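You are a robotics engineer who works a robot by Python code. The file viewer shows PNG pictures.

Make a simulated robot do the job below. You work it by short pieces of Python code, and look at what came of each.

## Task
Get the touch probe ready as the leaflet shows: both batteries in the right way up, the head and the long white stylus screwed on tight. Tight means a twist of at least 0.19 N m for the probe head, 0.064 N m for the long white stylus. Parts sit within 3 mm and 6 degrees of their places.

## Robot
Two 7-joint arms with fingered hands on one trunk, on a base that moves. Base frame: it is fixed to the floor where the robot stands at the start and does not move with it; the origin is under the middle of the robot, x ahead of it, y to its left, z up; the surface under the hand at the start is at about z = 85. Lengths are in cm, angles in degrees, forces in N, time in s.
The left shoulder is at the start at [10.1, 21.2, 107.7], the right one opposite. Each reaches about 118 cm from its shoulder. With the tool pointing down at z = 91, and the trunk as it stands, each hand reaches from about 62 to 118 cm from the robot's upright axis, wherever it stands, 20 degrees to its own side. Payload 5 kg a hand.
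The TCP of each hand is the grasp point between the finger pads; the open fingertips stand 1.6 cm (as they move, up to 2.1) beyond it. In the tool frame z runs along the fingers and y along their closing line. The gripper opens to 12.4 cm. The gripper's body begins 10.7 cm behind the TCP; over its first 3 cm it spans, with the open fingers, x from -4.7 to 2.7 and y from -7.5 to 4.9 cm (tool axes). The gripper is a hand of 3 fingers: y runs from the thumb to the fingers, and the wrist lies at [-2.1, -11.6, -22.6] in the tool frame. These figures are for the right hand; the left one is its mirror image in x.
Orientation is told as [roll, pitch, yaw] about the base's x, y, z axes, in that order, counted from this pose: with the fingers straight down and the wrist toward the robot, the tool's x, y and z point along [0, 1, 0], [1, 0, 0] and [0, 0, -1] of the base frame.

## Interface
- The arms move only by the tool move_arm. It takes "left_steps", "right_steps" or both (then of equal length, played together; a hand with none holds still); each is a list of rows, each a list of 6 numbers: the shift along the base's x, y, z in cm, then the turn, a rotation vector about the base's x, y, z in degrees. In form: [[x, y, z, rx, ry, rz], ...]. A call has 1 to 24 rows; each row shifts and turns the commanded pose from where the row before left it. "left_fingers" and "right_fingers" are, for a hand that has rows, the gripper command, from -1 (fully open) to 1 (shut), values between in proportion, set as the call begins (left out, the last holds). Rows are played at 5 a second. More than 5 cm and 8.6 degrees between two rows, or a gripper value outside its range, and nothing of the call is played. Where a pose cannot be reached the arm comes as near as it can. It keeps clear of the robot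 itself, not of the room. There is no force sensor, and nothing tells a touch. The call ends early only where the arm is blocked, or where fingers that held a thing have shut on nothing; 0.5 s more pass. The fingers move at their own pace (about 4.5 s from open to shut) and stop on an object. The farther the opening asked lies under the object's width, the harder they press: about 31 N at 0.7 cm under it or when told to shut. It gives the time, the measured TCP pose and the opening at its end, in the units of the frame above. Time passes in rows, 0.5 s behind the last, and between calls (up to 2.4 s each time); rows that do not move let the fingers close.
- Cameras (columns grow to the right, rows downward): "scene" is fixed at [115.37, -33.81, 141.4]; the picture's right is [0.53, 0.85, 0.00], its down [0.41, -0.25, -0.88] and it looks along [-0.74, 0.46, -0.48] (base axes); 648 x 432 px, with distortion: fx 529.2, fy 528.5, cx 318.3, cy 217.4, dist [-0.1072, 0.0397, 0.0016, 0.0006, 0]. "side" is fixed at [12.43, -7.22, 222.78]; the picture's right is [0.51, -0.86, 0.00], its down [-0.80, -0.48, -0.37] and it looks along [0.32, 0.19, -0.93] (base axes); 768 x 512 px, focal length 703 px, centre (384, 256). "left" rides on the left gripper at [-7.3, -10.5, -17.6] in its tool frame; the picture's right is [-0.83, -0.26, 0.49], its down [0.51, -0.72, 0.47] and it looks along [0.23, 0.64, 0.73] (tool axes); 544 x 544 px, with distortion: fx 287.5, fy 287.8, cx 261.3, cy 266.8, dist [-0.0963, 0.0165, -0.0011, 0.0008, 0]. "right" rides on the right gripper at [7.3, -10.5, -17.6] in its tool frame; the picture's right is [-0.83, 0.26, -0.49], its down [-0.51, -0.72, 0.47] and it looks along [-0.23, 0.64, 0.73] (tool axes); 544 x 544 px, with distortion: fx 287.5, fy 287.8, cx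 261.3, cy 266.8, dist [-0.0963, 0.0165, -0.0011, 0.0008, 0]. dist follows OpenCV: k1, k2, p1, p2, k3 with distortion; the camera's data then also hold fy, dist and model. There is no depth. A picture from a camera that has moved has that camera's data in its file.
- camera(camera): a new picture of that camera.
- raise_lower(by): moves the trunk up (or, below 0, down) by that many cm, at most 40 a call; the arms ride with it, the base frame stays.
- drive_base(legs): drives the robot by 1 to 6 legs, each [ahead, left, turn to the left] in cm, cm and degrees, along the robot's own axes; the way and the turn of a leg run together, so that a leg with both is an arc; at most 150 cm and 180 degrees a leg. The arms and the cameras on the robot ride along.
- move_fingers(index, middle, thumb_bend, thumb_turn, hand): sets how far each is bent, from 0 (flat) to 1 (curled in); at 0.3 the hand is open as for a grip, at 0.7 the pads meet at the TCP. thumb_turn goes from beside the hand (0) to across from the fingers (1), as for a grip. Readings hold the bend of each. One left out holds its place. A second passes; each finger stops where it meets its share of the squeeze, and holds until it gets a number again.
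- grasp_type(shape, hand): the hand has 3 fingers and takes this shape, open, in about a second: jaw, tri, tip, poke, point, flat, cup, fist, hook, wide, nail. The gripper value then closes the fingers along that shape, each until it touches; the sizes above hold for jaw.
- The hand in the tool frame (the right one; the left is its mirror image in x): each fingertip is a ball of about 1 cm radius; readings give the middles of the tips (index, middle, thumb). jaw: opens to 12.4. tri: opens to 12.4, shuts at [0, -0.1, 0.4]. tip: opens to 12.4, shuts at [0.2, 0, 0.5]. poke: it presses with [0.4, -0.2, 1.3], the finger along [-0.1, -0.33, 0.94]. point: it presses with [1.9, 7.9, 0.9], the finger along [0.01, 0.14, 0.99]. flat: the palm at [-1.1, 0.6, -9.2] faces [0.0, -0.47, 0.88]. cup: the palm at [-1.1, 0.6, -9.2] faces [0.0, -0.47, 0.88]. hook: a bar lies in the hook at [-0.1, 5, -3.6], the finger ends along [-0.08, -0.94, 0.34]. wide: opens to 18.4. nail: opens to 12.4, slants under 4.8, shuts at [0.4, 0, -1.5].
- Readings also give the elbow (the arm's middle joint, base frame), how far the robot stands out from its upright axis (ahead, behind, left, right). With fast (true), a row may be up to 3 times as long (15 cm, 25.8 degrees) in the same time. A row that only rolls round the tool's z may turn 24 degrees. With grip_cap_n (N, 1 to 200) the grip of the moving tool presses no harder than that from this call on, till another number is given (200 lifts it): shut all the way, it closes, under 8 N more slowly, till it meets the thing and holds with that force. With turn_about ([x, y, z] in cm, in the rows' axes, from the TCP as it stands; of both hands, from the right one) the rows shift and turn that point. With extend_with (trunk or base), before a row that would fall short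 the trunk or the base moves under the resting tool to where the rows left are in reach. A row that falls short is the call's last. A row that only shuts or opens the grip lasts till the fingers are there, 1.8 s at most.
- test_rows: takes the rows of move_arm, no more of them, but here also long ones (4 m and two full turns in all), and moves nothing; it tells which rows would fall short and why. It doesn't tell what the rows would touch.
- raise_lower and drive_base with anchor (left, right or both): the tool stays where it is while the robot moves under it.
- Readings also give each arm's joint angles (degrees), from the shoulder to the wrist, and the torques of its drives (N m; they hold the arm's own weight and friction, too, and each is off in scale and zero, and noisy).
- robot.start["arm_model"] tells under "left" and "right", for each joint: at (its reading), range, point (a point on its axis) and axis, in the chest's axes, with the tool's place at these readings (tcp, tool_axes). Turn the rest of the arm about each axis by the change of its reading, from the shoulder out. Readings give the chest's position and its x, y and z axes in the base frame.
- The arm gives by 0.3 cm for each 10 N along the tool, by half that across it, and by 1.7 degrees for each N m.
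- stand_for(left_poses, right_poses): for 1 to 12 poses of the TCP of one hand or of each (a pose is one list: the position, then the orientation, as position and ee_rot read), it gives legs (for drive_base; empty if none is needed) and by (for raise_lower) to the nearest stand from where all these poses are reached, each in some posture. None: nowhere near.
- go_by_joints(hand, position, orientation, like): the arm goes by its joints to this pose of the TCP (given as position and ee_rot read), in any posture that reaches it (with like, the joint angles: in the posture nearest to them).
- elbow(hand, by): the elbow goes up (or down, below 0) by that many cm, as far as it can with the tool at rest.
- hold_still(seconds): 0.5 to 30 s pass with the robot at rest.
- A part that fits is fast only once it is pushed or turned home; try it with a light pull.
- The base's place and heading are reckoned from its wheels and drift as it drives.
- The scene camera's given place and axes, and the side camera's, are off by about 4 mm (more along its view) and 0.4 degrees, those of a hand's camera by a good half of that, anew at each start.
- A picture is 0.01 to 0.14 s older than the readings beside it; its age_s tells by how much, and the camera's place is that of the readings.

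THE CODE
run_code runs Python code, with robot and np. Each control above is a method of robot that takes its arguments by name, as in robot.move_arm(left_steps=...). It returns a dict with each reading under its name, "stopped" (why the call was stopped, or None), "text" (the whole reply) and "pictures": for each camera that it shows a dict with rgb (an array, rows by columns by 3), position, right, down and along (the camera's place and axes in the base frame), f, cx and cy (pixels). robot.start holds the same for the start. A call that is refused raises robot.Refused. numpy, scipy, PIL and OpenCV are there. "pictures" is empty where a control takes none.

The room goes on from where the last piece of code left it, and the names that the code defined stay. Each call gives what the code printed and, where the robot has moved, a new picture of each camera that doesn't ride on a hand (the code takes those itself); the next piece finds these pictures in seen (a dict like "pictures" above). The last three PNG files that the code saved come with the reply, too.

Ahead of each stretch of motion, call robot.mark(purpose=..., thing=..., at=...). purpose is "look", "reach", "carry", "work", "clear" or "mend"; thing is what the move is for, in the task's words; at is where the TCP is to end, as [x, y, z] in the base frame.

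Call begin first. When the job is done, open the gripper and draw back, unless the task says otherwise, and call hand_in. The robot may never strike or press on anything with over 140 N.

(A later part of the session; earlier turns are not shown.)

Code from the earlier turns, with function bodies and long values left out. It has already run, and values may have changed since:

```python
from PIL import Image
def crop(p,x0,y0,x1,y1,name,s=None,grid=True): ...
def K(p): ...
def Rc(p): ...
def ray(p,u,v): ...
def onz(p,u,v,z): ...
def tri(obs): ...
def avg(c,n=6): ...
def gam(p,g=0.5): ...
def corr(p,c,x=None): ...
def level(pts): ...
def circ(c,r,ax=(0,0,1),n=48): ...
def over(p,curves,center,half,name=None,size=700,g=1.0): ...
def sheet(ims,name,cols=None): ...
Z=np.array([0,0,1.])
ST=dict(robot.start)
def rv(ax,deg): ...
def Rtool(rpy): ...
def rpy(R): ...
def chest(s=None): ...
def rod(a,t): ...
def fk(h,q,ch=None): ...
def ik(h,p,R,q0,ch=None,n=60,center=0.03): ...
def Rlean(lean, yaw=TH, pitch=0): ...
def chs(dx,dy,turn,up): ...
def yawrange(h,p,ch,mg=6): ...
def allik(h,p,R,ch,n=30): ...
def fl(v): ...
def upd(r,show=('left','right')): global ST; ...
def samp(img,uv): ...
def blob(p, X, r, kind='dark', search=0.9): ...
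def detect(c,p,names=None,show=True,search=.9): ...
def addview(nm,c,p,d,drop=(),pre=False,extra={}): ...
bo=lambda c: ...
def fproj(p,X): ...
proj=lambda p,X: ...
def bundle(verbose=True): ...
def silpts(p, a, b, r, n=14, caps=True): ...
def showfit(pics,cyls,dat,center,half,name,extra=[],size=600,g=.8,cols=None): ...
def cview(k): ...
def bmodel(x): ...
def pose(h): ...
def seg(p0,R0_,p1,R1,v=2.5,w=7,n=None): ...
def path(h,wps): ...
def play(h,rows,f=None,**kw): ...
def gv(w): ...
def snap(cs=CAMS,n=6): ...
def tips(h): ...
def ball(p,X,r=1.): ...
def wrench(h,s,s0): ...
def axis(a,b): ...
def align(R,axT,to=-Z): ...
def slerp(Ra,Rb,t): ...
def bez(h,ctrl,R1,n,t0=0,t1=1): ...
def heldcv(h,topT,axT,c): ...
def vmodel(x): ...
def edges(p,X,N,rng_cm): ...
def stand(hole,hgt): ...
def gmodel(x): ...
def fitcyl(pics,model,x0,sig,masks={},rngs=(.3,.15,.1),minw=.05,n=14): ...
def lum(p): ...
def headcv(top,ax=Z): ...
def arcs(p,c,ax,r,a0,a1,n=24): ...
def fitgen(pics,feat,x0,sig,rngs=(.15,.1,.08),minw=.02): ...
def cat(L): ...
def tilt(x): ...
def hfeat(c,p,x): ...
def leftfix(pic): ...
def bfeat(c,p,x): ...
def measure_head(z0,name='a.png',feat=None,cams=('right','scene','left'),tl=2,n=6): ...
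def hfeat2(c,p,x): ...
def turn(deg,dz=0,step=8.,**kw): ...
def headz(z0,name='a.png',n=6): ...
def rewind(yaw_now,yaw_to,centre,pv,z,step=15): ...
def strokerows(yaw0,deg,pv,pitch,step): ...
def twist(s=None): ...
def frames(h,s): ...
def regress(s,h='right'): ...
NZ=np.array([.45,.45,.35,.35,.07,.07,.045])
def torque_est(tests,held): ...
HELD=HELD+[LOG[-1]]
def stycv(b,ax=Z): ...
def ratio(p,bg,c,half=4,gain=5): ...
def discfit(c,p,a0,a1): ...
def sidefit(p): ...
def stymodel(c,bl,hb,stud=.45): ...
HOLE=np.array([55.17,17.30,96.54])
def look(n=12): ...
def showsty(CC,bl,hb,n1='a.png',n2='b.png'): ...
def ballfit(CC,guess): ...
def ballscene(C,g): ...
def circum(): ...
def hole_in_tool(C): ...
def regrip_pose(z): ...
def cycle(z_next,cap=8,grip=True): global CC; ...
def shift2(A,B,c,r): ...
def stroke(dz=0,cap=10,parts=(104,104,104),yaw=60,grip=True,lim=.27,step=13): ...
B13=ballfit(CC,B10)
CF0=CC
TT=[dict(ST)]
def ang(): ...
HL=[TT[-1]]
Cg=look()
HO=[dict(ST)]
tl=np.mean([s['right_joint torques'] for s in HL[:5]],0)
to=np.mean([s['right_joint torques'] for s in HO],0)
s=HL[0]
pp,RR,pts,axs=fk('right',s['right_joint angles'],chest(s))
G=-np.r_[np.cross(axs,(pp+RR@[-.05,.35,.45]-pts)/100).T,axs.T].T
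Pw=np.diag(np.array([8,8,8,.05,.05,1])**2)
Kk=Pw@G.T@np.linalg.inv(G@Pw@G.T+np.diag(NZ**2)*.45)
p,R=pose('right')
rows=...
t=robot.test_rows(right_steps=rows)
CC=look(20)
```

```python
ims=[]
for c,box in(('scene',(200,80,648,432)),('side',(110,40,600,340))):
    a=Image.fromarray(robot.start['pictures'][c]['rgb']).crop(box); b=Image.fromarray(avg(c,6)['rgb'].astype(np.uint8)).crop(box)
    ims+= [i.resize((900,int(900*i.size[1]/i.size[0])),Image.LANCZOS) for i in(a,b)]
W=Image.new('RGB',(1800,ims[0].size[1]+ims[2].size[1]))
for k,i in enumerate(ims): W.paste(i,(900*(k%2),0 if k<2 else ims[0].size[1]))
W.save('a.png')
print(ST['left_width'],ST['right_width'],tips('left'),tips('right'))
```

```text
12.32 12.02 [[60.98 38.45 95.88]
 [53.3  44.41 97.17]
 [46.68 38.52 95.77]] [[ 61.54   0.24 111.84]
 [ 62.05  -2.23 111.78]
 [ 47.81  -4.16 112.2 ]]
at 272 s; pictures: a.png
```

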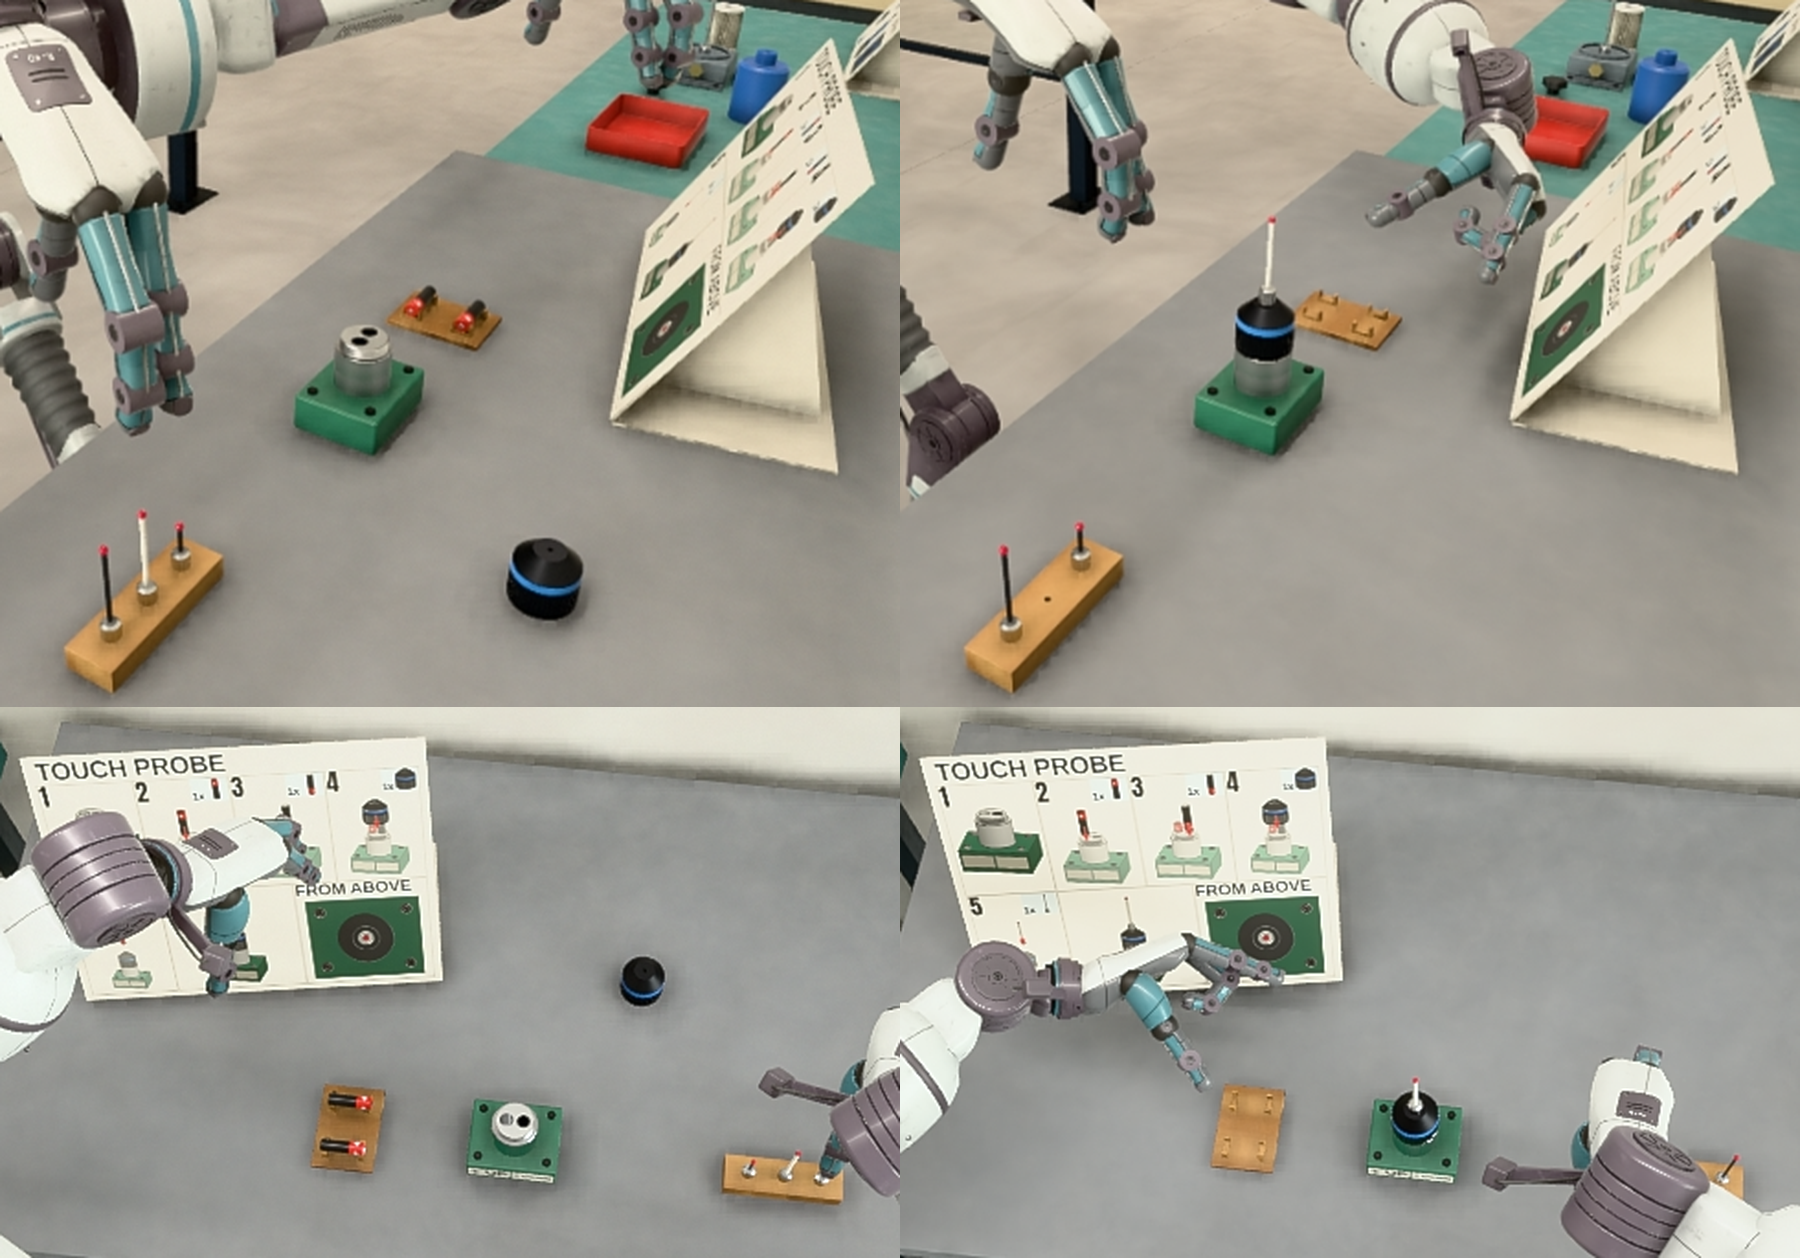

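Request:
hand_in()

```text
Handed in.
```

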